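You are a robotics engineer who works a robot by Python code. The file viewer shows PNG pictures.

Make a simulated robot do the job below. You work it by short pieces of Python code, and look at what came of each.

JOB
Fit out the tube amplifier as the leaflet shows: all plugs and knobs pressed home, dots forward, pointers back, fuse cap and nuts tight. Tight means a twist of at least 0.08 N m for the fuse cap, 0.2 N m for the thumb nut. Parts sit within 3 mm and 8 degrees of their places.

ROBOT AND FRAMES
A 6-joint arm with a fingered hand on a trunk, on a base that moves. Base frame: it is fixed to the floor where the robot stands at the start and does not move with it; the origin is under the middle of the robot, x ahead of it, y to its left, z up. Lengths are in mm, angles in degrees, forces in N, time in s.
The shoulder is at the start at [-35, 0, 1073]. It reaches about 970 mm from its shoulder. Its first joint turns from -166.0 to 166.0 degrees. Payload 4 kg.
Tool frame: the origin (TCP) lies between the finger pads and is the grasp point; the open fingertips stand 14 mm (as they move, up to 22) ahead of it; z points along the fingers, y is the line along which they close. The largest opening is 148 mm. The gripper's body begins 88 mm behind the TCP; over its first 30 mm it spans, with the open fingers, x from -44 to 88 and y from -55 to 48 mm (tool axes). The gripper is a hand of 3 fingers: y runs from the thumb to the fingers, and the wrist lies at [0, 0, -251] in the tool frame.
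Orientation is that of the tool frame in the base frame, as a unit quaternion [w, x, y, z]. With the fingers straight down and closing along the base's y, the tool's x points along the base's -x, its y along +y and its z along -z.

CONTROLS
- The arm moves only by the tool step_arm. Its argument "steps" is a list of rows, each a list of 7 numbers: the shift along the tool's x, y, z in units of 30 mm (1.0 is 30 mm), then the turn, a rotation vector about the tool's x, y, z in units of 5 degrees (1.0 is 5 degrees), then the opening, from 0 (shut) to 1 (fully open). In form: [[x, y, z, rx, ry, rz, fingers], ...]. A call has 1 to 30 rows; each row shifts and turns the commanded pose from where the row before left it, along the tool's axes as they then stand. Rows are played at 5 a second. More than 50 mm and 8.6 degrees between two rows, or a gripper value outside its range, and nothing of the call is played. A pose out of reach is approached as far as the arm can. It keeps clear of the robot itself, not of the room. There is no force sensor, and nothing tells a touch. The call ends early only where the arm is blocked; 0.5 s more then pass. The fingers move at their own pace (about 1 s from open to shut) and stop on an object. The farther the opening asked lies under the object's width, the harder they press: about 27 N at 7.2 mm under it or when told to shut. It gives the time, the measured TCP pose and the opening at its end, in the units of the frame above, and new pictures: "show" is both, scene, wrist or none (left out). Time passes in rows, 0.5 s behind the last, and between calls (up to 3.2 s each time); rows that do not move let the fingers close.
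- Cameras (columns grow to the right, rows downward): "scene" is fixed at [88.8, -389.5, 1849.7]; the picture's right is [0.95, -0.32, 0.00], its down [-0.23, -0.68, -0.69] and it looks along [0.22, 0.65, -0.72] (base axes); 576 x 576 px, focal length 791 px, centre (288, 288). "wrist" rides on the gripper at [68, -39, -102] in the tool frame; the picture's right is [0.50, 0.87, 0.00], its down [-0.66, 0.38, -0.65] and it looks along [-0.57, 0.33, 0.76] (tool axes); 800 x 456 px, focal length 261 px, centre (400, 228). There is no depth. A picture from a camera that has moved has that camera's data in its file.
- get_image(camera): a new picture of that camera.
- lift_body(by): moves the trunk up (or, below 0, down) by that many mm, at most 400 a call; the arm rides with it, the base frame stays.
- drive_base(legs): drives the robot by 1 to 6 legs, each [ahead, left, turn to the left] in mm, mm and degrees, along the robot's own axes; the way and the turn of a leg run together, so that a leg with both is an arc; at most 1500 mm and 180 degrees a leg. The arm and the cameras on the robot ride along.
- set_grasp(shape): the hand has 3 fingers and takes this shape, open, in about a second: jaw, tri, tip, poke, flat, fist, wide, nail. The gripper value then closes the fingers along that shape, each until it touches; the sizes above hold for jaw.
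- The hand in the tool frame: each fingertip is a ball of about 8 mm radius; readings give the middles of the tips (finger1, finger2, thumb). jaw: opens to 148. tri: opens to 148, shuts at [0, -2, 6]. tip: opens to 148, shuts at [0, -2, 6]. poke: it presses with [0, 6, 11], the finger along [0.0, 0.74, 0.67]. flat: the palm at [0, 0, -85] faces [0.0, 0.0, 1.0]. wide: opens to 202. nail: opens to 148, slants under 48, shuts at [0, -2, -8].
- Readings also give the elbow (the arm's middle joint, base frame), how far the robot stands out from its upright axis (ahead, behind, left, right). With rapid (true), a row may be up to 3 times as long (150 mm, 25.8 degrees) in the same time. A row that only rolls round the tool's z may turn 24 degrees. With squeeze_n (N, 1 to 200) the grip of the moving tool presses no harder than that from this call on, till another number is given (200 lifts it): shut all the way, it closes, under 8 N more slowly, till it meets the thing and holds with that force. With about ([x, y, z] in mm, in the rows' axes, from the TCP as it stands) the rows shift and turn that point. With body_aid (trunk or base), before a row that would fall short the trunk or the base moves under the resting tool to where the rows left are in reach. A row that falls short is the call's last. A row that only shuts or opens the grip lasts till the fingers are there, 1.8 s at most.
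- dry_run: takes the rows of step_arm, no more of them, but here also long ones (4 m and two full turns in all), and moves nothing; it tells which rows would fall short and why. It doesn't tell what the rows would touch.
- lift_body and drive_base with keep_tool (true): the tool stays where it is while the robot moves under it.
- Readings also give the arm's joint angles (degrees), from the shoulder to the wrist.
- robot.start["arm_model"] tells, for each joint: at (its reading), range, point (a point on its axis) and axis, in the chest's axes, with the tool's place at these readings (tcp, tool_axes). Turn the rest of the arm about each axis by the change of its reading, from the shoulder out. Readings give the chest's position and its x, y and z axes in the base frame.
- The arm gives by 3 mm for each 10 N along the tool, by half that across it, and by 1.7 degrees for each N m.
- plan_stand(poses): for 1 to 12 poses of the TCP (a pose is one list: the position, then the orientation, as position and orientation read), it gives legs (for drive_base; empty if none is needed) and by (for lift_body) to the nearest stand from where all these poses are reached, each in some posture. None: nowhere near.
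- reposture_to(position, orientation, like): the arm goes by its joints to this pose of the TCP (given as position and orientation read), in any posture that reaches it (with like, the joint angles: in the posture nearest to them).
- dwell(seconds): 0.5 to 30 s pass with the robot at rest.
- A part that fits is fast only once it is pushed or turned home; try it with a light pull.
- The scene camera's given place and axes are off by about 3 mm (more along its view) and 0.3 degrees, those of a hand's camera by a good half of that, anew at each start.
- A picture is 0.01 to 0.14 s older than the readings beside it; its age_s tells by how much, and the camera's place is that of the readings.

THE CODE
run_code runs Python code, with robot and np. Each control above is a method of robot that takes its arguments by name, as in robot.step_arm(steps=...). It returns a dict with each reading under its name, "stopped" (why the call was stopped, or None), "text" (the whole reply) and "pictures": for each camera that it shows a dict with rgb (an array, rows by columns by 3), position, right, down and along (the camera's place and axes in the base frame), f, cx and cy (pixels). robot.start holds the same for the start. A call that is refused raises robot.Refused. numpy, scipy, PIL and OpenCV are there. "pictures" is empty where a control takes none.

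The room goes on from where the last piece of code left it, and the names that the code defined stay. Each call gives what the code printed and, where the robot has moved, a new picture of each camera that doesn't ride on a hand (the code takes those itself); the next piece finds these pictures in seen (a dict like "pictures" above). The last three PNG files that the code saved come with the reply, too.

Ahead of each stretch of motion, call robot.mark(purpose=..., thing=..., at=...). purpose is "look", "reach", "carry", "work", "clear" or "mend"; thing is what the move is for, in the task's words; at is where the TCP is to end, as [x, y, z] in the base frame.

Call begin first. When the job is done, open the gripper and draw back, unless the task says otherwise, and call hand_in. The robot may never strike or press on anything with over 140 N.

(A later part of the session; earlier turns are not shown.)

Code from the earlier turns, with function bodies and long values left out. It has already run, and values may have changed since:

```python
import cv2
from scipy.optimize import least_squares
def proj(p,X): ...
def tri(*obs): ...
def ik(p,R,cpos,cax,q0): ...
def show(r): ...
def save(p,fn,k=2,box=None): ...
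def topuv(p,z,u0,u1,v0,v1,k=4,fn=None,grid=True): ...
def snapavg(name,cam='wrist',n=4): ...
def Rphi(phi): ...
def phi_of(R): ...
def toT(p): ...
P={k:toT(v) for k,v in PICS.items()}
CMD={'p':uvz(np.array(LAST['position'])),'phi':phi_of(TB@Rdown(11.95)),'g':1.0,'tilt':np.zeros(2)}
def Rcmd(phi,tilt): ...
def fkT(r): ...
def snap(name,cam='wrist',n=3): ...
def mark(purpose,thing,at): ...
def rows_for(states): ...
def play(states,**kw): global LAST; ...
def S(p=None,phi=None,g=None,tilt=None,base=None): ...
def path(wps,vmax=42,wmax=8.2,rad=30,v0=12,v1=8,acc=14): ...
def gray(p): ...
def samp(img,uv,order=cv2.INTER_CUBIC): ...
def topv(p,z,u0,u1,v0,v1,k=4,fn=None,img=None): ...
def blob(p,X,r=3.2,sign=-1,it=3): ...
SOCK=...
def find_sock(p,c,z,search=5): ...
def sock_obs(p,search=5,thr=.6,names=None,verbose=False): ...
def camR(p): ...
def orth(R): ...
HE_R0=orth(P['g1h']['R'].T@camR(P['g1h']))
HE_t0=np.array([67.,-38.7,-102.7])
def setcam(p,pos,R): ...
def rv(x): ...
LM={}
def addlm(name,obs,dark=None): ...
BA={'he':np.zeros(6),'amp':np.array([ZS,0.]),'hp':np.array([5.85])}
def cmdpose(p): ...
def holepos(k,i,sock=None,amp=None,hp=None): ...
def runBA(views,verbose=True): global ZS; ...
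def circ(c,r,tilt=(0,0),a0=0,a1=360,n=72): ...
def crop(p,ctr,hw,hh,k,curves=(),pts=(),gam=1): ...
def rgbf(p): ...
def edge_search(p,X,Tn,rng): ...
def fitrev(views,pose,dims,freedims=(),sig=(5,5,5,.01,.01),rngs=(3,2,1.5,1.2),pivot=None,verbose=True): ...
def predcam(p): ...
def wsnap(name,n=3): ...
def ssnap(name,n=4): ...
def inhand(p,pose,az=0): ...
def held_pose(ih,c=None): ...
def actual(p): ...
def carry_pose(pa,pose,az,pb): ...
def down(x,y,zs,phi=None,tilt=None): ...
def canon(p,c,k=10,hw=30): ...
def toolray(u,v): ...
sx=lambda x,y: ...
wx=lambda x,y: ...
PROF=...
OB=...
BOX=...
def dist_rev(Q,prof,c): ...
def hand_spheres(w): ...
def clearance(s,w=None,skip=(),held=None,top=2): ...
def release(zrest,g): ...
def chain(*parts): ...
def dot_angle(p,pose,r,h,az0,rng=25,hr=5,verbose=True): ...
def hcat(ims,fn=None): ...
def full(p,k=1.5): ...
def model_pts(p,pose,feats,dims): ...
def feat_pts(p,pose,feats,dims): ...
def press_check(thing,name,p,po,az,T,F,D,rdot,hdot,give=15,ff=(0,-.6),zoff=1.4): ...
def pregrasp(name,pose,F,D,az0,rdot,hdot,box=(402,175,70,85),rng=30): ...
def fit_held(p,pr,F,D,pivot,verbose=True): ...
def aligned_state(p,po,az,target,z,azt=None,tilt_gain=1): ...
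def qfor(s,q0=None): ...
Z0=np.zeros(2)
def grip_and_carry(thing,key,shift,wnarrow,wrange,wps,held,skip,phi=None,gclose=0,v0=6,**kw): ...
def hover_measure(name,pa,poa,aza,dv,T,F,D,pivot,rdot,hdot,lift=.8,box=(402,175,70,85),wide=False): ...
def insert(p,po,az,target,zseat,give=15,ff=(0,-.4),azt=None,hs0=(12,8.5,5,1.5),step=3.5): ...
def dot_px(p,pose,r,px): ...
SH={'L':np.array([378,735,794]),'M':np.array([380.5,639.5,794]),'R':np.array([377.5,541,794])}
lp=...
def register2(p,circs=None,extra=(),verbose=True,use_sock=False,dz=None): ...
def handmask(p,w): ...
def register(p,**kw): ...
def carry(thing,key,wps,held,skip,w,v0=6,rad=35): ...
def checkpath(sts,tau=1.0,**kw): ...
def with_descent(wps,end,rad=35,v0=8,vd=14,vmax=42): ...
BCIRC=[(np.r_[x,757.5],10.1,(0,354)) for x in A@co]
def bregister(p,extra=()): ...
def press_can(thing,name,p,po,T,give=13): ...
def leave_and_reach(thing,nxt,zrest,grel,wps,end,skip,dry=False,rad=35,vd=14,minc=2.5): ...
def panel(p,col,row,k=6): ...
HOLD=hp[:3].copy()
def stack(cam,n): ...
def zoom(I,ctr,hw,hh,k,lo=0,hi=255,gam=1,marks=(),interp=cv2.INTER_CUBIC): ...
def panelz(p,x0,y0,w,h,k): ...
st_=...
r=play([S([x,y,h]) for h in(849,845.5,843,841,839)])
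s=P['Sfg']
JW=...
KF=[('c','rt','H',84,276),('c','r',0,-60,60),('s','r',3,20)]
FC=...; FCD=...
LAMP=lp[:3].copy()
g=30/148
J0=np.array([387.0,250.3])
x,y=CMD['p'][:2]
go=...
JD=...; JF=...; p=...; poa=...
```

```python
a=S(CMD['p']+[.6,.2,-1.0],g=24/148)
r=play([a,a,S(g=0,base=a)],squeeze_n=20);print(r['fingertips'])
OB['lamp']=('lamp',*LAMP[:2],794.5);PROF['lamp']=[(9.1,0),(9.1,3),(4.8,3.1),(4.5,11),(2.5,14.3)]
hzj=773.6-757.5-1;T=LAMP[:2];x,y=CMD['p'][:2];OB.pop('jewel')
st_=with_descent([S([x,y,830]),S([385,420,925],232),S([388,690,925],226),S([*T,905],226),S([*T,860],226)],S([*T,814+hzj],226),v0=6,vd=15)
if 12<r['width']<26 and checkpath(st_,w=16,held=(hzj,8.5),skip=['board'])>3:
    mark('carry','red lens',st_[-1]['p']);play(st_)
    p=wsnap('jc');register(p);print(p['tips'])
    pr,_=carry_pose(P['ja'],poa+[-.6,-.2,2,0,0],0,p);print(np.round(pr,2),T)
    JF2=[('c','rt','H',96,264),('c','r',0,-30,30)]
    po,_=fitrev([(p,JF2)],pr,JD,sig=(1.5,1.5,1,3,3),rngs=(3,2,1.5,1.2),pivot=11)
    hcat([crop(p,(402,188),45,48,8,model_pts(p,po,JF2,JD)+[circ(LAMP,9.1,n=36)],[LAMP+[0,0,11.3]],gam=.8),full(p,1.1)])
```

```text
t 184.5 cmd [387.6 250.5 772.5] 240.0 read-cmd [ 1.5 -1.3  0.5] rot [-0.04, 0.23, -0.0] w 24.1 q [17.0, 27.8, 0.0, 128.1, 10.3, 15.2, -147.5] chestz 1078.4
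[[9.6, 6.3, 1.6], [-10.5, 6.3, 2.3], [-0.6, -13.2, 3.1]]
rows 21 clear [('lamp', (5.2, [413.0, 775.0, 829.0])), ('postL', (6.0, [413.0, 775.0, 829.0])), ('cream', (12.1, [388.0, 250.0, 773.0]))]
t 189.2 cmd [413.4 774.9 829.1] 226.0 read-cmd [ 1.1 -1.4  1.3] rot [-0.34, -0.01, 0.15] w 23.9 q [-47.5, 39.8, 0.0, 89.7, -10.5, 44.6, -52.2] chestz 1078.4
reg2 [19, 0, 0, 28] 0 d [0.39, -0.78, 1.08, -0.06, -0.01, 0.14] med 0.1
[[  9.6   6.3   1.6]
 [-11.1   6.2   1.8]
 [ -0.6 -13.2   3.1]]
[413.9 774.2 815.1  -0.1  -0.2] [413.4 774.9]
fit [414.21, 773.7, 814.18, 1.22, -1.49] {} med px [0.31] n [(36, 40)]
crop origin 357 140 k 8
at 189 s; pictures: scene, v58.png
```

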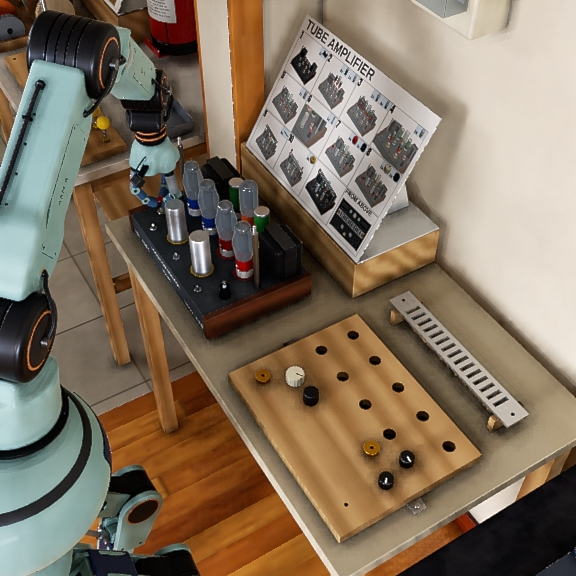

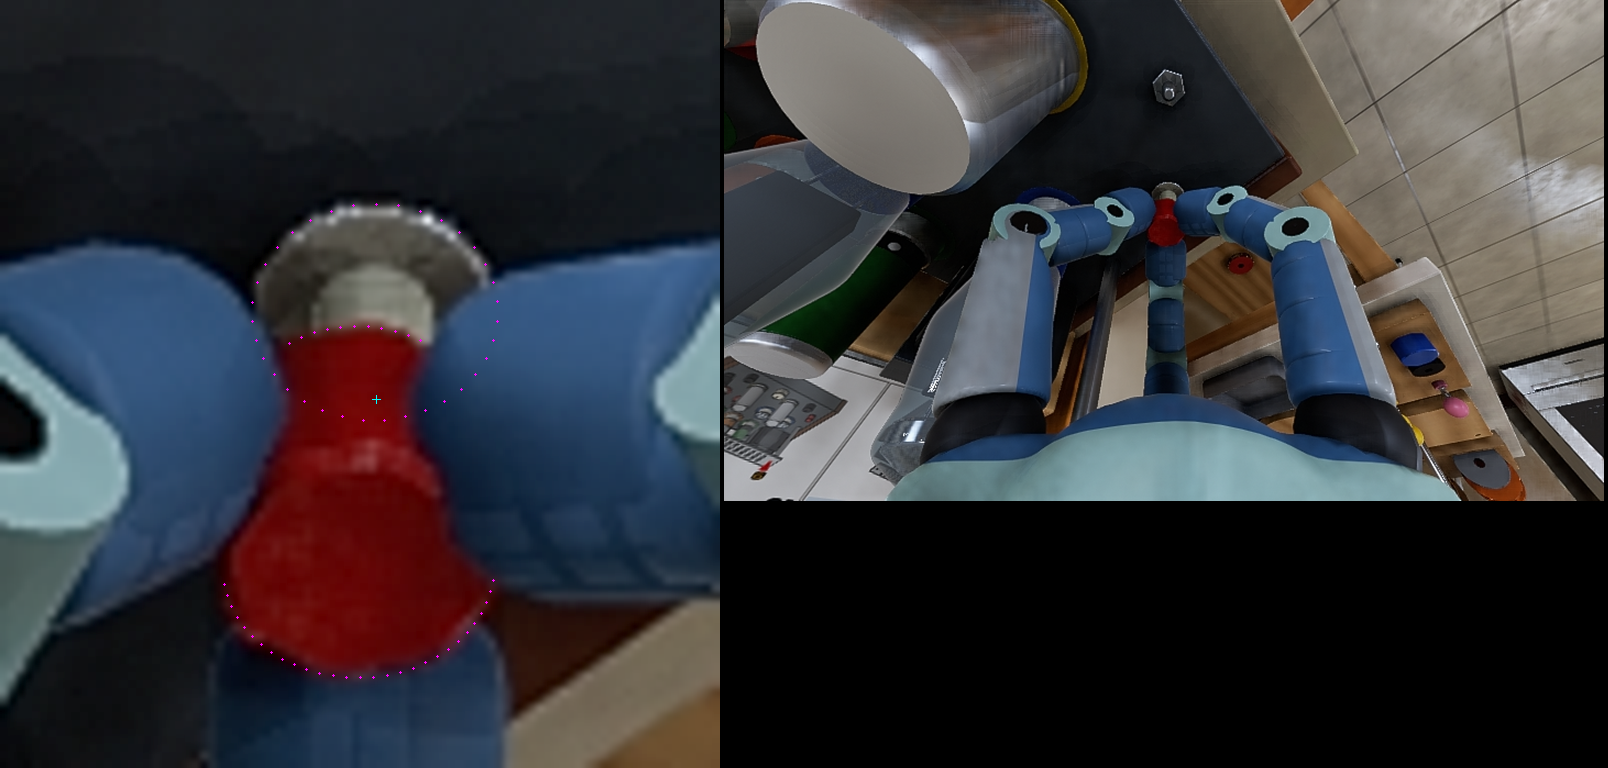

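```python
po_=po.copy();po_[3:]*=.4;po_[:2]=414.0,773.8
st_,zs=insert(p,po_,None,T,797.6,give=11,ff=(0,0),hs0=(10.5,7.5,4.5,1.5),step=3);print(clearance(S([*st_[-1]['p'][:2],zs],base=st_[-1]),w=14,skip=['lamp'],top=3))
mark('work','red lens',[*T,zs]);play(st_)
p=wsnap('jd');register(p);print(p['tips'],'hand z',CMD['p'][2]+p['d'][2],'rigid',zs+P['jc']['d'][2])
q,_=fitrev([(p,JF2)],[*T,798,0,0],JD,sig=(.2,.2,5,1,1),rngs=(3,2,1.5,1.2))
hcat([crop(p,(402,195),45,42,8,[circ(LAMP,9.1,n=36)],gam=.7)])
```

```text
corr [-0.49, 1.23] -0.0 [-0.49, 0.6] seat cmd z 812.5
[(3.8, 'deck'), (4.8, 'postL'), (6.5, 'b1')]
t 191.6 cmd [412.9 776.1 801.5] 226.0 read-cmd [ 1.2 -0.9  9.2] rot [0.24, -0.15, 0.29] w 24.4 q [-47.2, 42.2, 0.0, 88.7, -10.1, 43.4, -52.6] chestz 1078.5
reg2 [19, 0, 0, 21] 0 d [-0.12, -0.05, 9.74, -0.18, 0.01, 0.4] med 0.17
[[ 11.8   5.8   1.4]
 [-11.1   6.2   1.8]
 [ -0.6 -13.2   3.1]] hand z 811.2522486273281 rigid 813.5911129892812
fit [413.22, 775.04, 796.38, -0.74, -0.88] {} med px [0.31] n [(38, 40)]
crop origin 357 153 k 8
at 192 s; pictures: scene, v59.png
```

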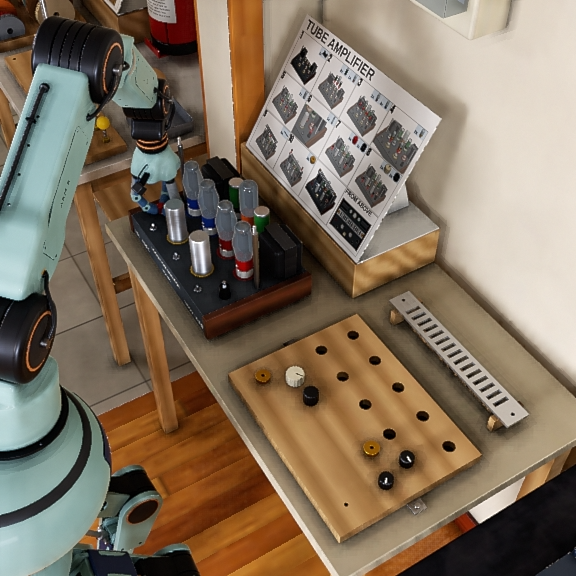

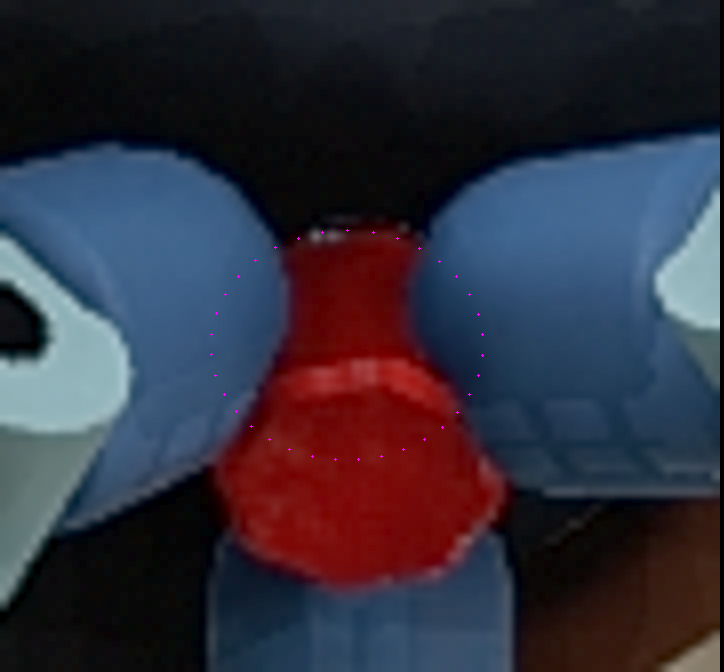

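```python
OB['jewel']=('jewel',*LAMP[:2],797.4)
pl,e=tri((P['r1c'],(877-704)/1.06,257/1.06),(P['g1c'],50/2,570/2));print('post R tip',pl,e)
print('post R foot',tri((P['g1c'],487/2,247/2),(P['S1'],120+1097/8,130+1255/8)))
def leaned(c,phi,t,g,zb):
    """hand leaning by t toward its camera, fingertip centre at height zb on the vertical through c"""
    a=np.radians(phi);tilt=t*np.array([-np.sin(a),np.cos(a)]);R=Rcmd(phi,tilt);return S(np.r_[c,zb]-R@[0,0,5],phi,g,tilt)
for t in(0,8,12,16):
    for w in(23,33):
        cl=np.array([clearance(leaned(HOLD[:2],ph,t,w/148,828),skip=['holder'],top=1)[0][0] for ph in range(100,300,4)])
        print(t,w,' '.join(f'{ph}:{c:.0f}' for ph,c in zip(range(100,300,4),cl) if ph%8==0 or t==0 and ph<170))
```

```text
post R tip [470.3 495.3 945.6] [2.1, 2.1]
post R foot (array([472.7, 490.5, 797.1]), [0.2, 0.2])
0 23 100:-10 104:-8 108:-5 112:-3 116:0 120:4 124:7 128:8 132:8 136:8 140:8 144:7 148:6 152:3 156:0 160:-2 164:-4 168:-4 176:-2 184:-1 192:-6 200:-11 208:-12 216:-11 224:-8 232:-3 240:4 248:8 256:8 264:7 272:3 280:-2 288:-4 296:-2
0 33 100:-12 104:-10 108:-7 112:-4 116:-0 120:3 124:6 128:8 132:8 136:8 140:6 144:4 148:3 152:1 156:-2 160:-4 164:-6 168:-7 176:-4 184:-2 192:-8 200:-13 208:-15 216:-14 224:-10 232:-4 240:3 248:8 256:8 264:4 272:1 280:-4 288:-7 296:-4
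8 23 104:-6 112:1 120:8 128:9 136:4 144:2 152:3 160:4 168:3 176:4 184:4 192:-0 200:-3 208:-5 216:-4 224:-1 232:2 240:7 248:12 256:12 264:8 272:6 280:-1 288:-6 296:-7
8 33 104:-7 112:0 120:8 128:7 136:2 144:-0 152:-0 160:1 168:-0 176:1 184:2 192:-2 200:-5 208:-7 216:-6 224:-3 232:1 240:6 248:12 256:12 264:8 272:5 280:-2 288:-8 296:-10
12 23 104:-4 112:3 120:10 128:6 136:2 144:1 152:2 160:6 168:6 176:7 184:6 192:3 200:0 208:-0 216:0 224:2 232:5 240:9 248:14 256:13 264:11 272:6 280:1 288:-6 296:-9
12 33 104:-5 112:2 120:10 128:4 136:-0 144:-2 152:-1 160:3 168:4 176:5 184:5 192:1 200:-2 208:-3 216:-2 224:0 232:4 240:8 248:13 256:13 264:11 272:6 280:-0 288:-8 296:-12
16 23 104:-2 112:5 120:8 128:3 136:-0 144:-1 152:1 160:6 168:10 176:11 184:9 192:6 200:4 208:3 216:4 224:5 232:8 240:11 248:15 256:16 264:12 272:8 280:2 288:-5 296:-10
16 33 104:-3 112:5 120:6 128:1 136:-3 144:-4 152:-2 160:4 168:8 176:8 184:7 192:4 200:2 208:1 216:1 224:3 232:6 240:10 248:14 256:16 264:12 272:8 280:2 288:-6 296:-13
at 192 s; pictures: none, as the robot has not moved
```

```python
OB['postR']=('post',472.6,490.5,794);OB['postL']=('post',472.8,786.9,794)
g=39/148;x,y=CMD['p'][:2];K0=np.array([436.3,249.2])
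print(clearance(S([x,y,813],g=27/148),top=4,skip=['jewel','lamp']))
go=leave_and_reach('red lens','fuse cap',812.5,27/148,lambda:[S([x,y,845]),S([x-10,y,925],224,tilt=Z0),S([385,690,935],220,.22,Z0),S([388,450,925],214,g,Z0),S([425,285,850],210,g,Z0),S([*K0,835],210,g,Z0),S([*K0,808],210,g,Z0)],lambda:S([*K0,780],210,g,Z0),['jewel','lamp','deck'],rad=30,vd=12,minc=1.5)
if go:
    p=wsnap('ka');bregister(p,[(LM['nutL'],blob(p,LM['nutL'],5)[0])] if 10<proj(p,LM['nutL'])[0]<790 and not p.get('x') and False else []);print(actual(p)[0])
    poa,FCD=fitrev([(p,KF)],[436.8,248.9,757.5,0,0],{'rt':12.5,'H':24,'r':13},('rt','H','r'),sig=(.7,.7,.01,.01,.01));dv=poa[:2]-actual(p)[0][:2];print(dv)
    hcat([crop(p,(402,195),50,48,7,model_pts(p,poa,KF,FCD),gam=.5),full(p,1.1)])
```

```text
[(4.2, 'deck'), (4.6, 'postL'), (6.7, 'b1'), (11.9, 'can1')]
rows 24 clear [('postL', (4.0, [413.0, 776.0, 803.0])), ('fcap', (5.5, [436.0, 250.0, 789.0])), ('b1', (5.6, [413.0, 776.0, 803.0]))]
t 192.7 cmd [412.9 776.1 812.5] 226.0 read-cmd [ 1.8 -1.3 -0.9] rot [0.12, -0.03, 0.29] w 26.5 q [-47.3, 41.8, 0.0, 89.0, -10.1, 43.7, -52.6] chestz 1076.7
t 197.3 cmd [436.3 249.2 780. ] 210.0 read-cmd [ 2.5 -1.8  2.4] rot [-0.01, -0.11, -0.05] w 38.6 q [15.4, 29.8, 0.0, 119.2, 6.8, 21.7, -112.2] chestz 1076.7
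reg2 [60, 60, 0, 48, 0, 60, 0, 51, 47] 0 d [1.47, -0.63, 0.54, -0.06, 0.01, 0.01] med 0.18
[437.8 248.6 780.5]
fit [437.31, 248.78, 757.5, 0.0, 0.0] {'rt': 12.47, 'H': 23.82, 'r': 12.43} med px [0.31] n [(77, 82)]
[-0.5  0.2]
crop origin 352 147 k 7
at 197 s; pictures: scene, v60.png
```

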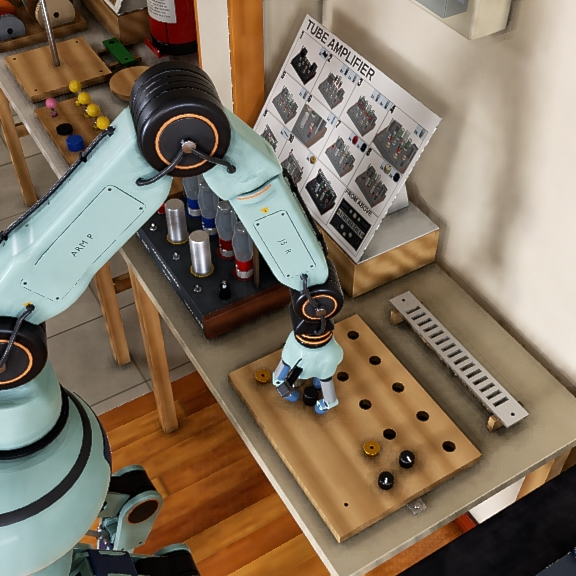

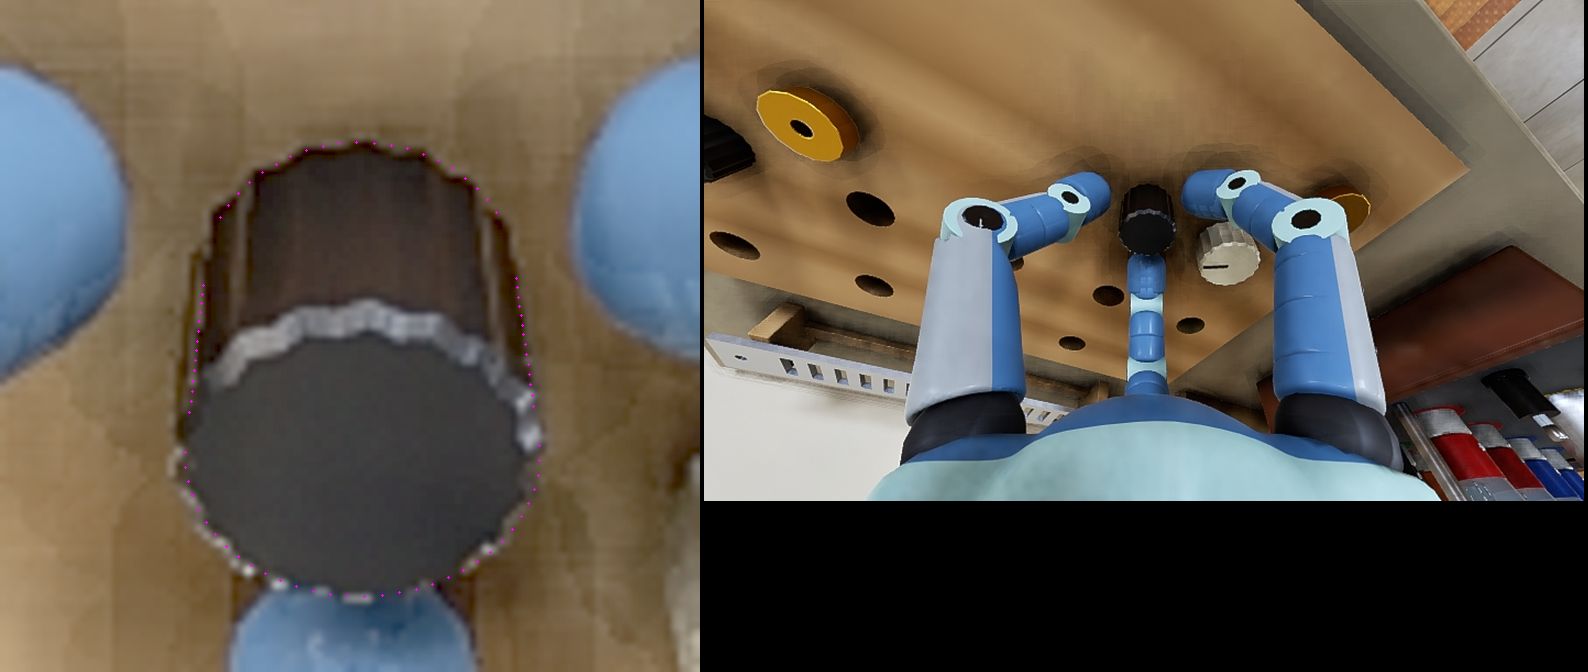

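```python
a=S(CMD['p']+[-.4,.2,0],g=33/148)
r=play([a,a,S(g=0,base=a)],squeeze_n=15);print(r['fingertips'])
p=wsnap('kb');bregister(p);KF2=[('c','rt','H',90,270),('c','r',0,-36,36)]
pb,_=fitrev([(p,KF2)],poa+[0,0,1,0,0],FCD,sig=(1.5,1.5,1,3,3),rngs=(3,2,1.5,1.2),pivot=17);t,R=actual(p);print(R.T@(pb[:3]-t))
im1=crop(p,(402,195),50,48,6,model_pts(p,pb,KF2,FCD),gam=.5)
hzk=t[2]-pb[2];T=HOLD[:2];x,y=CMD['p'][:2];OB.pop('fcap')
st_=with_descent([S([x,y,835],205),S([400,400,905],170),S([402,490,905],149),S([*T,900],148),S([*T,885],148)],S([*T,836+hzk-.7],148),v0=6,vd=13)
if 20<r['width']<36 and checkpath(st_,w=24,held=(hzk-10,2),skip=['board'])>3:
    mark('carry','fuse cap',st_[-1]['p']);play(st_)
    p=wsnap('kc',8);register(p);print(p['tips'])
    pr,_=carry_pose(P['kb'],pb,0,p);print(np.round(pr,2),T)
    po,_=fitrev([(p,KF2)],pr,FCD,sig=(1,1,.7,2,2),rngs=(2,1.5,1.2),pivot=17)
    hcat([im1,crop(p,(402,180),50,62,6,model_pts(p,po,KF2,FCD)+[circ(HOLD,9.2,n=36),circ([*T,794.5],11,n=36)],gam=.45)])
```

```text
t 199.2 cmd [435.9 249.4 780. ] 210.0 read-cmd [ 2.7 -2.   2.5] rot [-0.01, -0.11, -0.05] w 28.8 q [15.4, 29.8, 0.0, 119.2, 6.8, 21.6, -112.2] chestz 1076.7
[[15.1, 7.4, 3.1], [-15.7, 8.9, 4.0], [-0.1, -18.8, 3.9]]
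reg2 [60, 60, 0, 46, 0, 52, 0, 54, 48] 0 d [1.83, -0.78, 0.55, -0.06, -0.03, -0.03] med 0.18
fit [438.5, 247.25, 758.69, -0.27, -0.77] {} med px [0.3] n [(44, 44)]
[-0.8 -1.3 21.9]
crop origin 352 147 k 6
rows 14 clear [('postR', (5.2, [413.0, 503.0, 885.0])), ('holder', (13.3, [413.0, 503.0, 857.0])), ('can2', (13.5, [413.0, 503.0, 857.0]))]
t 202.4 cmd [412.8 503.1 857.2] 148.0 read-cmd [ 0.8 -0.9  0.7] rot [-0.02, 0.16, 0.15] w 28.5 q [-20.5, 18.1, 0.0, 122.6, -6.7, 30.5, -2.8] chestz 1076.7
reg2 [0, 27, 22, 0] 0 d [0.6, 0.23, -0.56, 0.02, -0.04, -0.1] med 0.18
[[ 13.9   8.1   4.1]
 [-15.7   8.9   4. ]
 [ -0.1 -18.8   3.9]]
[412.5 502.1 834.7  -0.7  -0.2] [412.8 503.1]
fit [412.68, 501.56, 834.76, -1.6, 0.12] {} med px [0.27] n [(36, 44)]
crop origin 352 118 k 6
at 202 s; pictures: scene, v61.png
```

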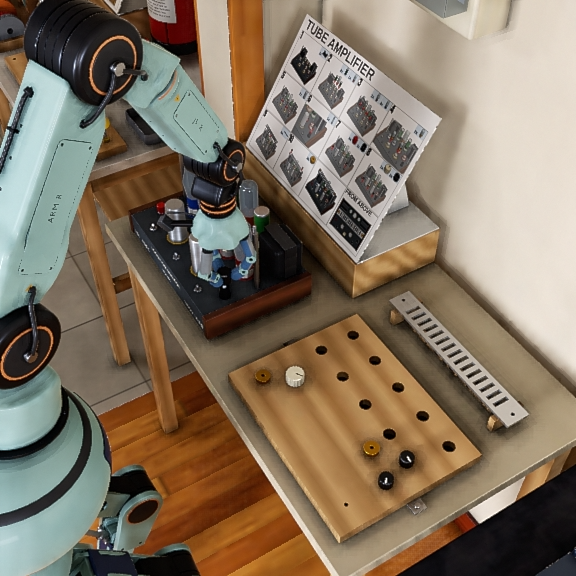

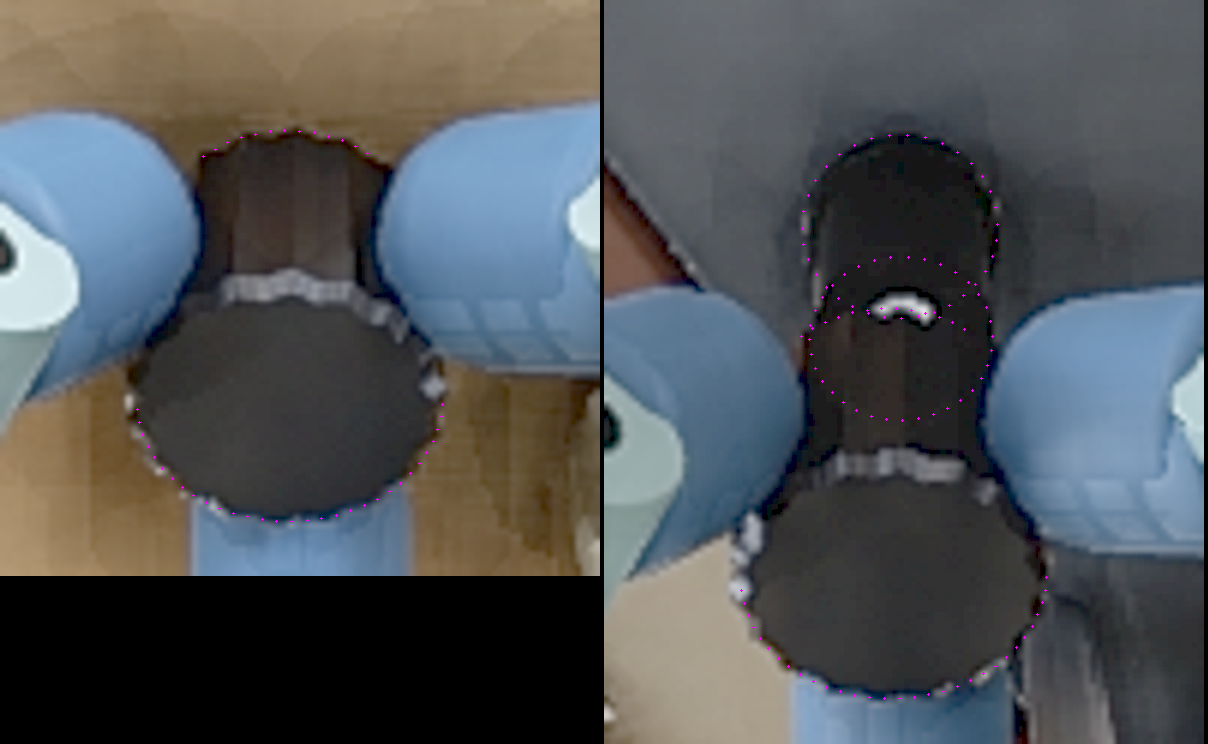

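```python
po_=np.array([412.6,501.9,834.75,-.9,0])
a=aligned_state(p,po_,None,T,813.5);a['phi']=150.;print(a)
mark('work','fuse cap',a['p']);play([S(a['p']+[0,0,h],base=a) for h in(19,14,9.5,6.5,4,2,0)])
def capz(name,z0):
    p=wsnap(name,5);register(p);q,_=fitrev([(p,[('c','rt','H',90,270)])],[*HOLD[:2],z0,0,0],FCD,sig=(.3,.3,5,.5,.5),rngs=(4,2,1.5,1.2));return p,q
p,q=capz('kd',814);print(p['tips'])
hcat([crop(p,(402,190),50,52,6,[circ(q[:3]+[0,0,FCD['H']],12.5,n=36),circ([*T,794.5],11,n=36)],gam=.45)])
```

```text
{'p': array([412.9, 504. , 835.9]), 'phi': 150.0, 'g': 0.0, 'tilt': array([ 0.9, -0. ])}
t 204.1 cmd [412.9 504.  835.9] 150.0 read-cmd [ 1.5 -1.8  3.3] rot [0.34, -0.05, 0.15] w 28.9 q [-19.7, 20.4, 0.0, 123.0, -4.8, 27.1, -7.1] chestz 1076.8
reg2 [1, 27, 9, 0] 0 d [0.71, -0.3, 2.31, -0.09, -0.04, -0.51] med 0.18
fit [412.69, 502.9, 818.04, 0.1, -0.06] {} med px [0.3] n [(28, 31)]
[[ 13.9   8.8   3. ]
 [-15.7   8.9   4. ]
 [  0.2 -17.6   3.5]]
crop origin 352 138 k 6
at 204 s; pictures: scene, v62.png
```

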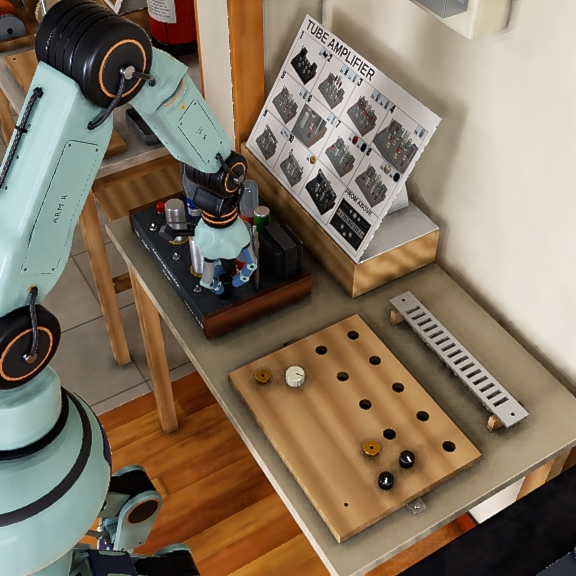

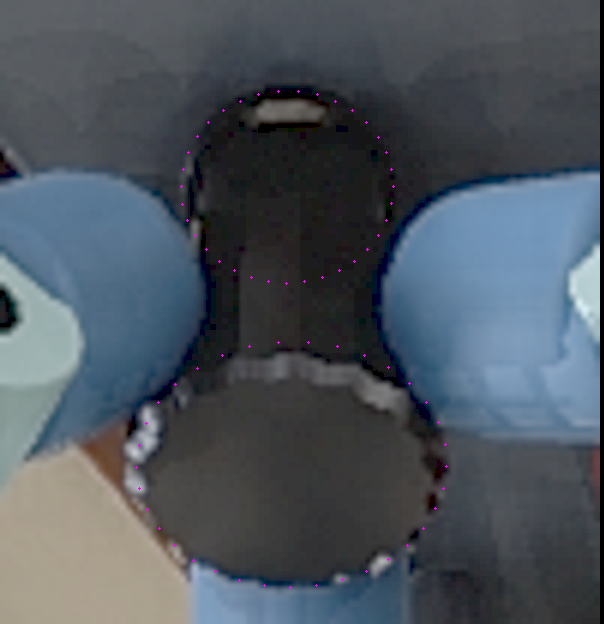

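```python
def roll_states(phi1,n=None,base=None):
    b=base or S();n=n or int(np.ceil(abs(phi1-b['phi'])/22));R0=Rcmd(b['phi'],b['tilt'])
    return [S(phi=b['phi']+(phi1-b['phi'])*(i+1)/n,base=b) for i in range(n)]
play(roll_states(119))
p,q=capz('ke',817);print(p['tips'])
hcat([crop(p,(402,190),50,52,5,[circ(q[:3]+[0,0,FCD['H']],12.5,n=36),circ([*T,794.5],11,n=36)],gam=.45)])
```

```text
t 205.0 cmd [412.9 504.  835.9] 119.0 read-cmd [ 1.4 -0.1  2.4] rot [-0.01, -0.02, 0.04] w 28.5 q [-19.9, 20.6, 0.0, 123.0, -5.4, 27.1, 24.7] chestz 1077.7
reg2 [0, 14, 25, 0] 0 d [0.47, 0.4, -1.13, 0.02, -0.05, -0.16] med 0.19
fit [412.87, 503.2, 812.8, -0.06, 0.09] {} med px [0.2] n [(13, 31)]
[[ 15.2   8.    4.5]
 [-14.8  10.5   4.1]
 [  0.4 -19.2   5.2]]
crop origin 352 138 k 5
at 205 s; pictures: scene, v63.png
```

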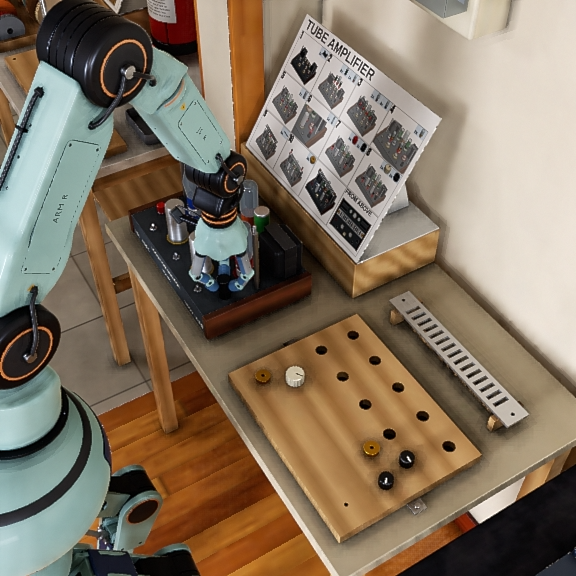

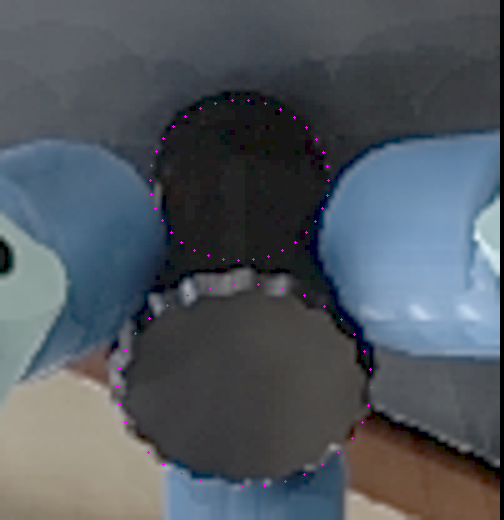

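```python
CIRC=[(np.r_[SOCK['yL'],795.4],22.03,(-60,60)),(np.r_[SOCK['yR'],795.4],22.03,(-60,60)),(np.r_[HOLD[:2],794.5],11,(-54,54))]
hcat([full(P['kd'],1.1),full(P['ke'],1.1)])
ims=[]
for n,k in(('fd','R'),('kd','R'),('ke','R'),('c2d','R'),('c1d','L'),('jd','L'),('c1d','M'),('c2d','M')):
    q=P[n];c=proj(q,SH[k]+[0,0,8]);print(n,k,np.round(c),end=' ');ims.append(crop(q,c,20,20,10,gam=.7))
hcat([np.vstack(ims[i:i+2]) for i in range(0,8,2)])
```

```text
fd R [409.  76.] crop origin 388 56 k 10
kd R [431.  83.] crop origin 410 63 k 10
ke R [373.  87.] crop origin 353 67 k 10
c2d R [337. 186.] crop origin 316 166 k 10
c1d L [465. 185.] crop origin 445 164 k 10
jd L [396.  88.] crop origin 375 68 k 10
c1d M [407.  50.] crop origin 387 30 k 10
c2d M [395.  49.] crop origin 374 29 k 10
at 205 s; pictures: v64.png, v65.png
```

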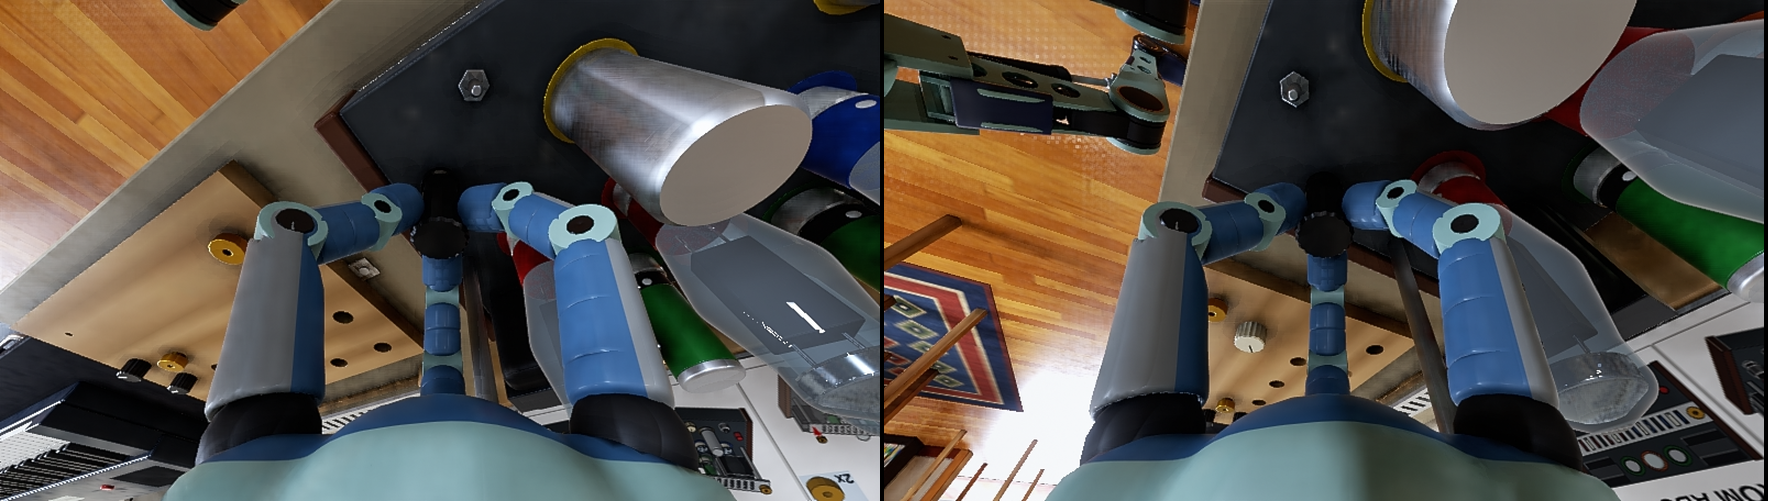

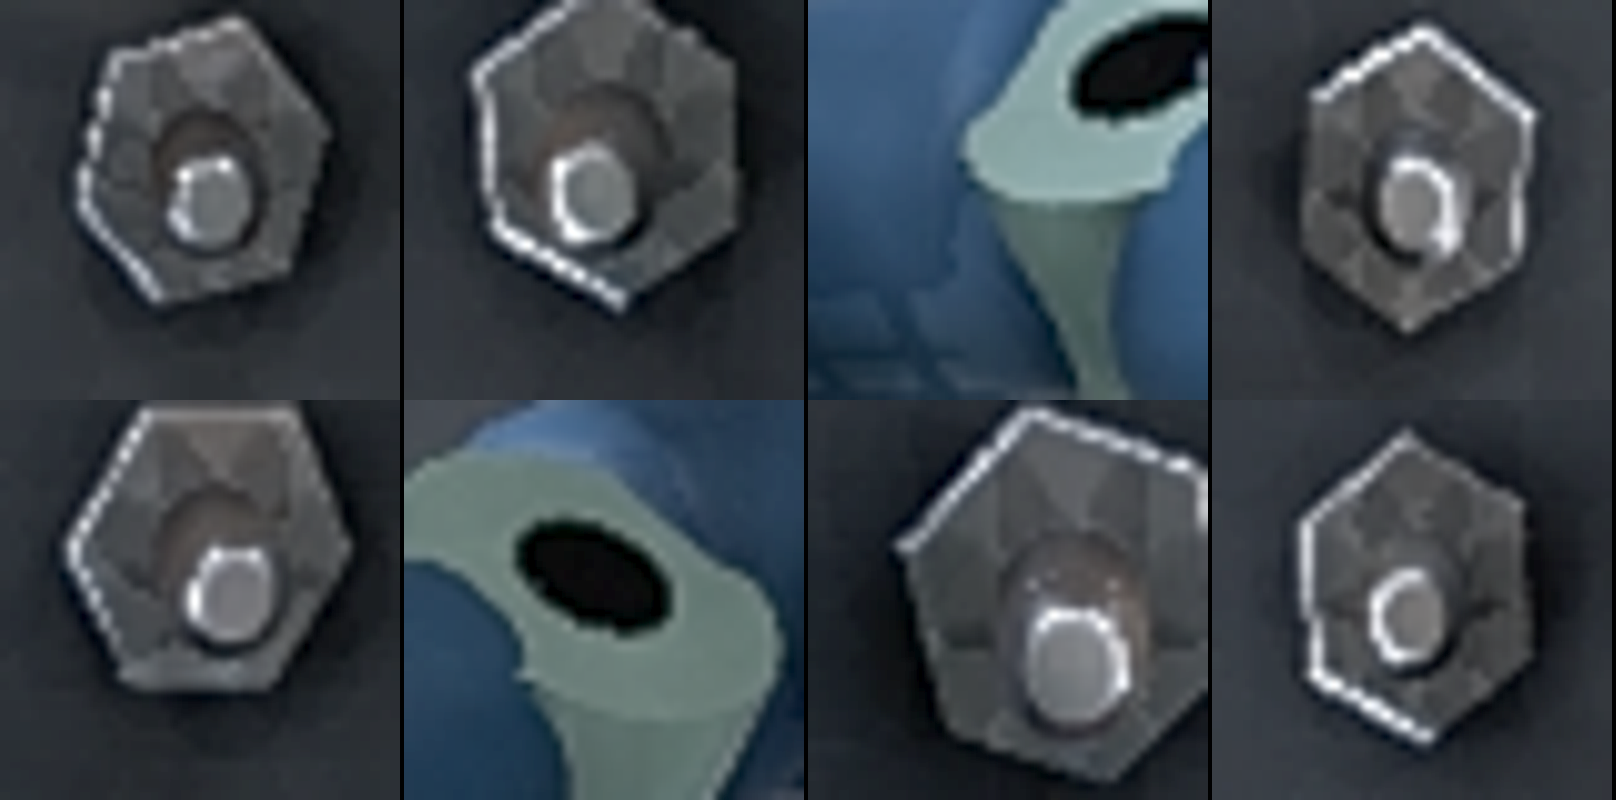

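```python
s=ssnap('Ske',4)
for n in('fc','fg','fd'): pass
ct2,_=fitrev([(P[n],[('c','r',0,0,354)]) for n in('fc','fg')]+[(P['c2d'],[('c','r',0,0,354)])],[*SOCK['yR'],878,0,0],{'r':15.96},sig=(.5,.5,.5,.01,.01),rngs=(4,2,1.5,1.2))
ct1,_=fitrev([(P[n],[('c','r',0,0,354)]) for n in('jc','c1d')],[*SOCK['yL'],878,0,0],{'r':15.96},sig=(.5,.5,.5,.01,.01),rngs=(4,2,1.5,1.2))
CIRC+= [(ct2[:3],15.96,(0,354)),(ct1[:3],15.96,(0,354))]+BCIRC
def register(p,**kw):
    handmask(p,max(10,p['read']['width']-4));register2(p,**kw)
for n,z0 in(('kc',834.7),('kd',817),('ke',815)):
    p=P[n];register(p);print(n,'hand z',round(actual(p)[0][2],2));fitrev([(p,[('c','rt','H',90,270)])],[*HOLD[:2],z0,0,0],FCD,sig=(.3,.3,5,.5,.5),rngs=(4,2,1.5,1.2))
```

```text
fit [408.88, 586.92, 878.7, 0.0, 0.0] {} med px [0.45, 0.17, 0.3] n [(40, 60), (60, 60), (19, 60)]
fit [409.52, 690.95, 877.37, 0.0, -0.0] {} med px [0.07, 0.19] n [(55, 60), (53, 60)]
reg2 [0, 21, 15, 58, 0, 35, 0, 0, 0, 60, 20, 0, 0, 0] 0 d [0.51, -0.12, 1.42, 0.07, 0.07, 0.09] med 0.08
kc hand z 858.58
fit [412.38, 502.44, 837.37, 0.62, -0.36] {} med px [0.47] n [(28, 31)]
reg2 [2, 18, 18, 9, 0, 1, 0, 0, 3, 60, 0, 0, 0, 0] 0 d [0.8, -0.34, 3.69, -0.04, -0.06, 0.04] med 0.08
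kd hand z 839.62
fit [412.68, 502.9, 819.59, 0.12, -0.08] {} med px [0.3] n [(27, 31)]
reg2 [0, 12, 19, 11, 0, 0, 29, 60, 0, 60, 0, 0, 0, 0] 0 d [0.55, 0.46, 1.17, -0.21, -0.28, 0.01] med 0.07
ke hand z 837.1
fit [412.9, 503.29, 814.71, -0.06, 0.15] {} med px [0.26] n [(29, 31)]
at 205 s; pictures: none, as the robot has not moved
```

```python
x,y,z=CMD['p']
play([S([x-.2,y-.4,z-h]) for h in(1.5,3,4)])
def capz(name,z0,n=4):
    p=wsnap(name,n);register(p);q,_=fitrev([(p,[('c','rt','H',90,270)])],[*HOLD[:2],z0,0,0],FCD,sig=(.3,.3,5,.5,.5),rngs=(4,2,1.5,1.2));print('hand z',round(actual(p)[0][2],2),'tips',p['tips'].tolist());return p,q
p,q=capz('kf',813)
```

```text
t 205.7 cmd [412.7 503.6 831.9] 119.0 read-cmd [1.6 0.3 6.2] rot [-0.02, -0.18, 0.04] w 28.7 q [-19.9, 20.7, 0.0, 123.0, -5.4, 26.8, 24.7] chestz 1077.7
reg2 [0, 12, 2, 34, 0, 0, 29, 60, 0, 60, 0, 0, 0, 0] 0 d [0.8, 0.65, 6.37, 0.11, -0.18, 0.04] med 0.08
fit [412.91, 503.21, 816.72, -0.03, 0.12] {} med px [0.21] n [(30, 31)]
hand z 838.3 tips [[15.2, 8.0, 4.5], [-14.7, 8.5, 3.6], [0.4, -19.2, 5.2]]
at 206 s; pictures: scene
```

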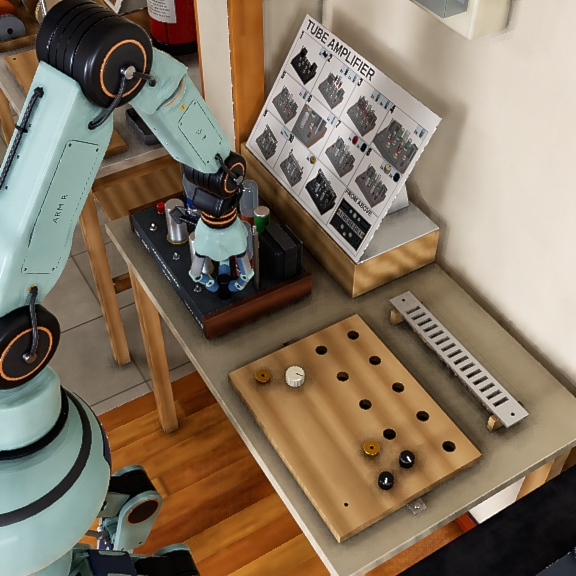

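```python
import inspect
def register2(p,circs=None,extra=(),verbose=True,use_sock=False,dz=None,rngs=(3,2,1.3,1.2),d0=None):
    t,R=cmdpose(p);dzr=p['tcp'][2]-t[2]
    if d0 is None: d0=np.array([.7,0,(dzr if abs(dzr)>2.5 else .8) if dz is None else dz,0,0,0])
    load=abs(d0[2]);d=d0.copy()
    def cam(d): R2=rv(d[3:])@R;return t+d[:3]+R2@(HE_t0+BA['he'][:3]),R2@rv(BA['he'][3:])@HE_R0
    def pr(d,X): pos,Rc=cam(d);Y=(X-pos)@Rc;return Y[:,:2]/Y[:,2:]*p['f']+[p['cx'],p['cy']]
    setcam(p,*cam(d));ex=list(extra)
    for rng in rngs:
        setcam(p,*cam(d));XS=[];Q=[];N=[];Wt=[];cnt=[]
        for c,r,(a0,a1) in (CIRC if circs is None else circs):
            dep=(c-p['position'])@p['along']
            if dep<20: cnt.append(0);continue
            k=max(1,130/dep) if rng>1.5 else 1
            X,Tn=feat_pts(p,np.r_[c,0,0],[('c',r,0,a0,a1)],{});q,n,ok=edge_search(p,X,Tn,rng*k);ok&=(q[:,0]>4)&(q[:,0]<796)&(q[:,1]>4)&(q[:,1]<452)&((X-p['position'])@p['along']>10)
            if 'mask' in p: ok&=~p['mask'][np.clip(q[:,1].astype(int),0,455),np.clip(q[:,0].astype(int),0,799)]
            XS.append(X[ok]);Q.append(q[ok]);N.append(n[ok]);cnt.append(int(ok.sum()));Wt.append(np.full(ok.sum(),.6*max(1,k*rng/3)))
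        X=np.vstack(XS);q=np.vstack(Q);n=np.vstack(N);Wt=np.concatenate(Wt)
        def f(d):
            r=((pr(d,X)-q)*n).sum(1)/Wt;r=np.sign(r)*np.sqrt(np.log1p(r*r*3)/3)
            e=((pr(d,np.array([e[0] for e in ex]))-np.array([e[1] for e in ex]))/.2).ravel() if ex else []
            return np.r_[r,e,(d-d0)[:3]/[.7+.1*load,.7+.1*load,1.],d[3:]/(.15+.04*load)]
        d=least_squares(f,d).x
    p['d']=d;setcam(p,*cam(d));p['used']=X
    if verbose: print('reg2',cnt,len(ex),'d',np.round(d,2).tolist(),'med',round(float(np.median(np.abs(((pr(d,X)-q)*n).sum(1)))),2))
def overlay(p,k=2,box=None):
    im=full(p,k)
    for x in proj(p,p['used'])*k: cv2.circle(im,(int(x[0]),int(x[1])),1,(255,0,255),-1)
    return im if box is None else im[int(box[1]*k):int(box[3]*k),int(box[0]*k):int(box[2]*k)]
for n,z0 in(('kc',836),('kd',818),('ke',815),('kf',815)):
    p=P[n];register(p,rngs=(4,3,2,1.3,1.2));print(n,'hand z',round(actual(p)[0][2],2),'fk',fkT(p['read'])[0][2]-p['read']['chest position'][2]+1077.7);fitrev([(p,[('c','rt','H',90,270)])],[*HOLD[:2],z0,0,0],FCD,sig=(.3,.3,5,.5,.5),rngs=(4,2,1.5,1.2))
hcat([overlay(P['kf'],2.5,(280,0,800,360))])
```

```text
reg2 [0, 21, 15, 58, 0, 35, 0, 0, 0, 60, 20, 0, 0, 0] 0 d [0.5, -0.13, 1.44, 0.07, 0.07, 0.09] med 0.08
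kc hand z 858.6 fk 857.9279833425092
fit [412.39, 502.46, 837.48, 0.62, -0.35] {} med px [0.39] n [(28, 31)]
reg2 [0, 21, 5, 58, 0, 2, 0, 0, 4, 60, 0, 0, 0, 0] 0 d [0.76, -1.16, 4.9, 0.31, 0.02, 0.13] med 0.08
kd hand z 840.83 fk 839.9982213819293
fit [412.51, 502.52, 821.19, 0.48, -0.24] {} med px [0.25] n [(27, 31)]
reg2 [0, 12, 5, 34, 0, 0, 29, 60, 0, 60, 0, 0, 0, 0] 0 d [0.54, 0.25, 3.13, 0.06, -0.0, 0.06] med 0.07
ke hand z 839.05 fk 838.5387620727531
fit [412.83, 503.24, 816.77, -0.02, 0.09] {} med px [0.31] n [(29, 31)]
reg2 [0, 12, 1, 34, 0, 0, 29, 60, 0, 60, 0, 0, 0, 0] 0 d [0.81, 0.65, 6.37, 0.11, -0.18, 0.04] med 0.07
kf hand z 838.29 fk 837.9798836945262
fit [412.91, 503.22, 816.74, -0.04, 0.13] {} med px [0.26] n [(30, 31)]
at 206 s; pictures: v66.png
```

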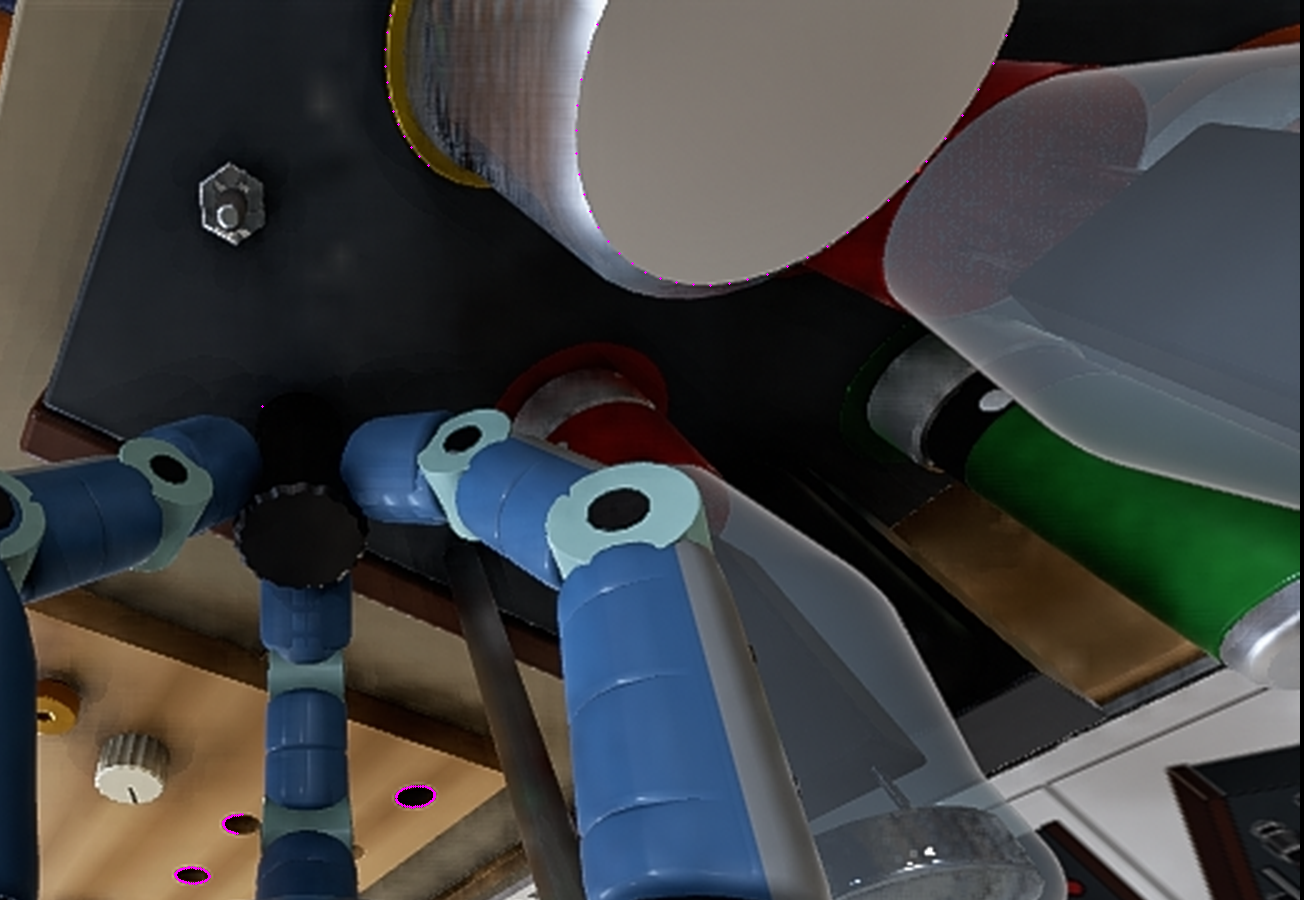

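```python
_reg=register
def register(p,**kw):
    kw.setdefault('rngs',(4,3,2,1.3,1.2));handmask(p,max(10,p['read']['width']-4));register2(p,**kw)
CX=np.array([412.2,503.1]);TURN=31
def stroke(zc,press=0,hi=150,lo=119,w=32,first=False,**kw):
    st_=[]
    if first or abs(CMD['p'][2]-zc)>1.6: st_.append(S([*CMD['p'][:2],zc]))
    o=S([*CX,zc],g=w/148,tilt=Z0);st_+=[S(g=w/148,base=st_[-1] if st_ else None)]
    if np.linalg.norm(o['p']-st_[-1]['p'])>.05 or np.abs(CMD['tilt']).max()>0: o['phi']+=7;st_.append(o)
    st_+=roll_states(hi,base=st_[-1]);st_.append(S(base=st_[-1]));st_.append(S(g=0,base=st_[-1]))
    if press: st_.append(S([*CX,zc-press],hi-6,base=st_[-1]))
    st_+=roll_states(lo,base=st_[-1]);return play(st_,**kw)
for i in range(2):
    stroke(836.5,1.5,first=(i==0));TURN+=31;p,q=capz(f'ks{i}',q[2]-.4,3)
hcat([crop(p,(402,200),50,42,5,gam=.45)])
```

```text
t 208.4 cmd [412.2 503.1 835. ] 119.0 read-cmd [ 1.6 -1.3  0.8] rot [0.09, 0.07, 0.04] w 23.6 q [-20.3, 21.1, 0.0, 122.9, -7.3, 27.2, 26.8] chestz 1077.7
reg2 [0, 8, 19, 14, 0, 0, 23, 60, 0, 60, 0, 0, 0, 0] 0 d [0.53, 0.33, 1.12, -0.0, 0.06, -0.05] med 0.09
fit [412.88, 503.21, 815.65, -0.03, 0.12] {} med px [0.27] n [(29, 31)]
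hand z 836.12 tips [[16.3, 10.4, 5.6], [-14.7, 8.9, 4.9], [1.1, -17.4, 4.7]]
t 211.7 cmd [412.2 503.1 835. ] 119.0 read-cmd [ 1.  -0.7  0.4] rot [0.02, 0.16, 0.2] w 22.6 q [-20.4, 21.0, 0.0, 122.9, -7.3, 27.2, 26.8] chestz 1077.7
reg2 [0, 11, 10, 34, 0, 0, 25, 60, 0, 60, 0, 0, 0, 0] 0 d [0.77, 0.44, 1.77, 0.08, 0.05, 0.11] med 0.08
fit [412.85, 503.19, 816.35, -0.08, 0.1] {} med px [0.3] n [(29, 31)]
hand z 836.77 tips [[16.2, 7.7, 5.6], [-15.0, 9.3, 5.6], [-0.3, -19.0, 5.5]]
crop origin 352 158 k 5
at 212 s; pictures: scene, v67.png
```

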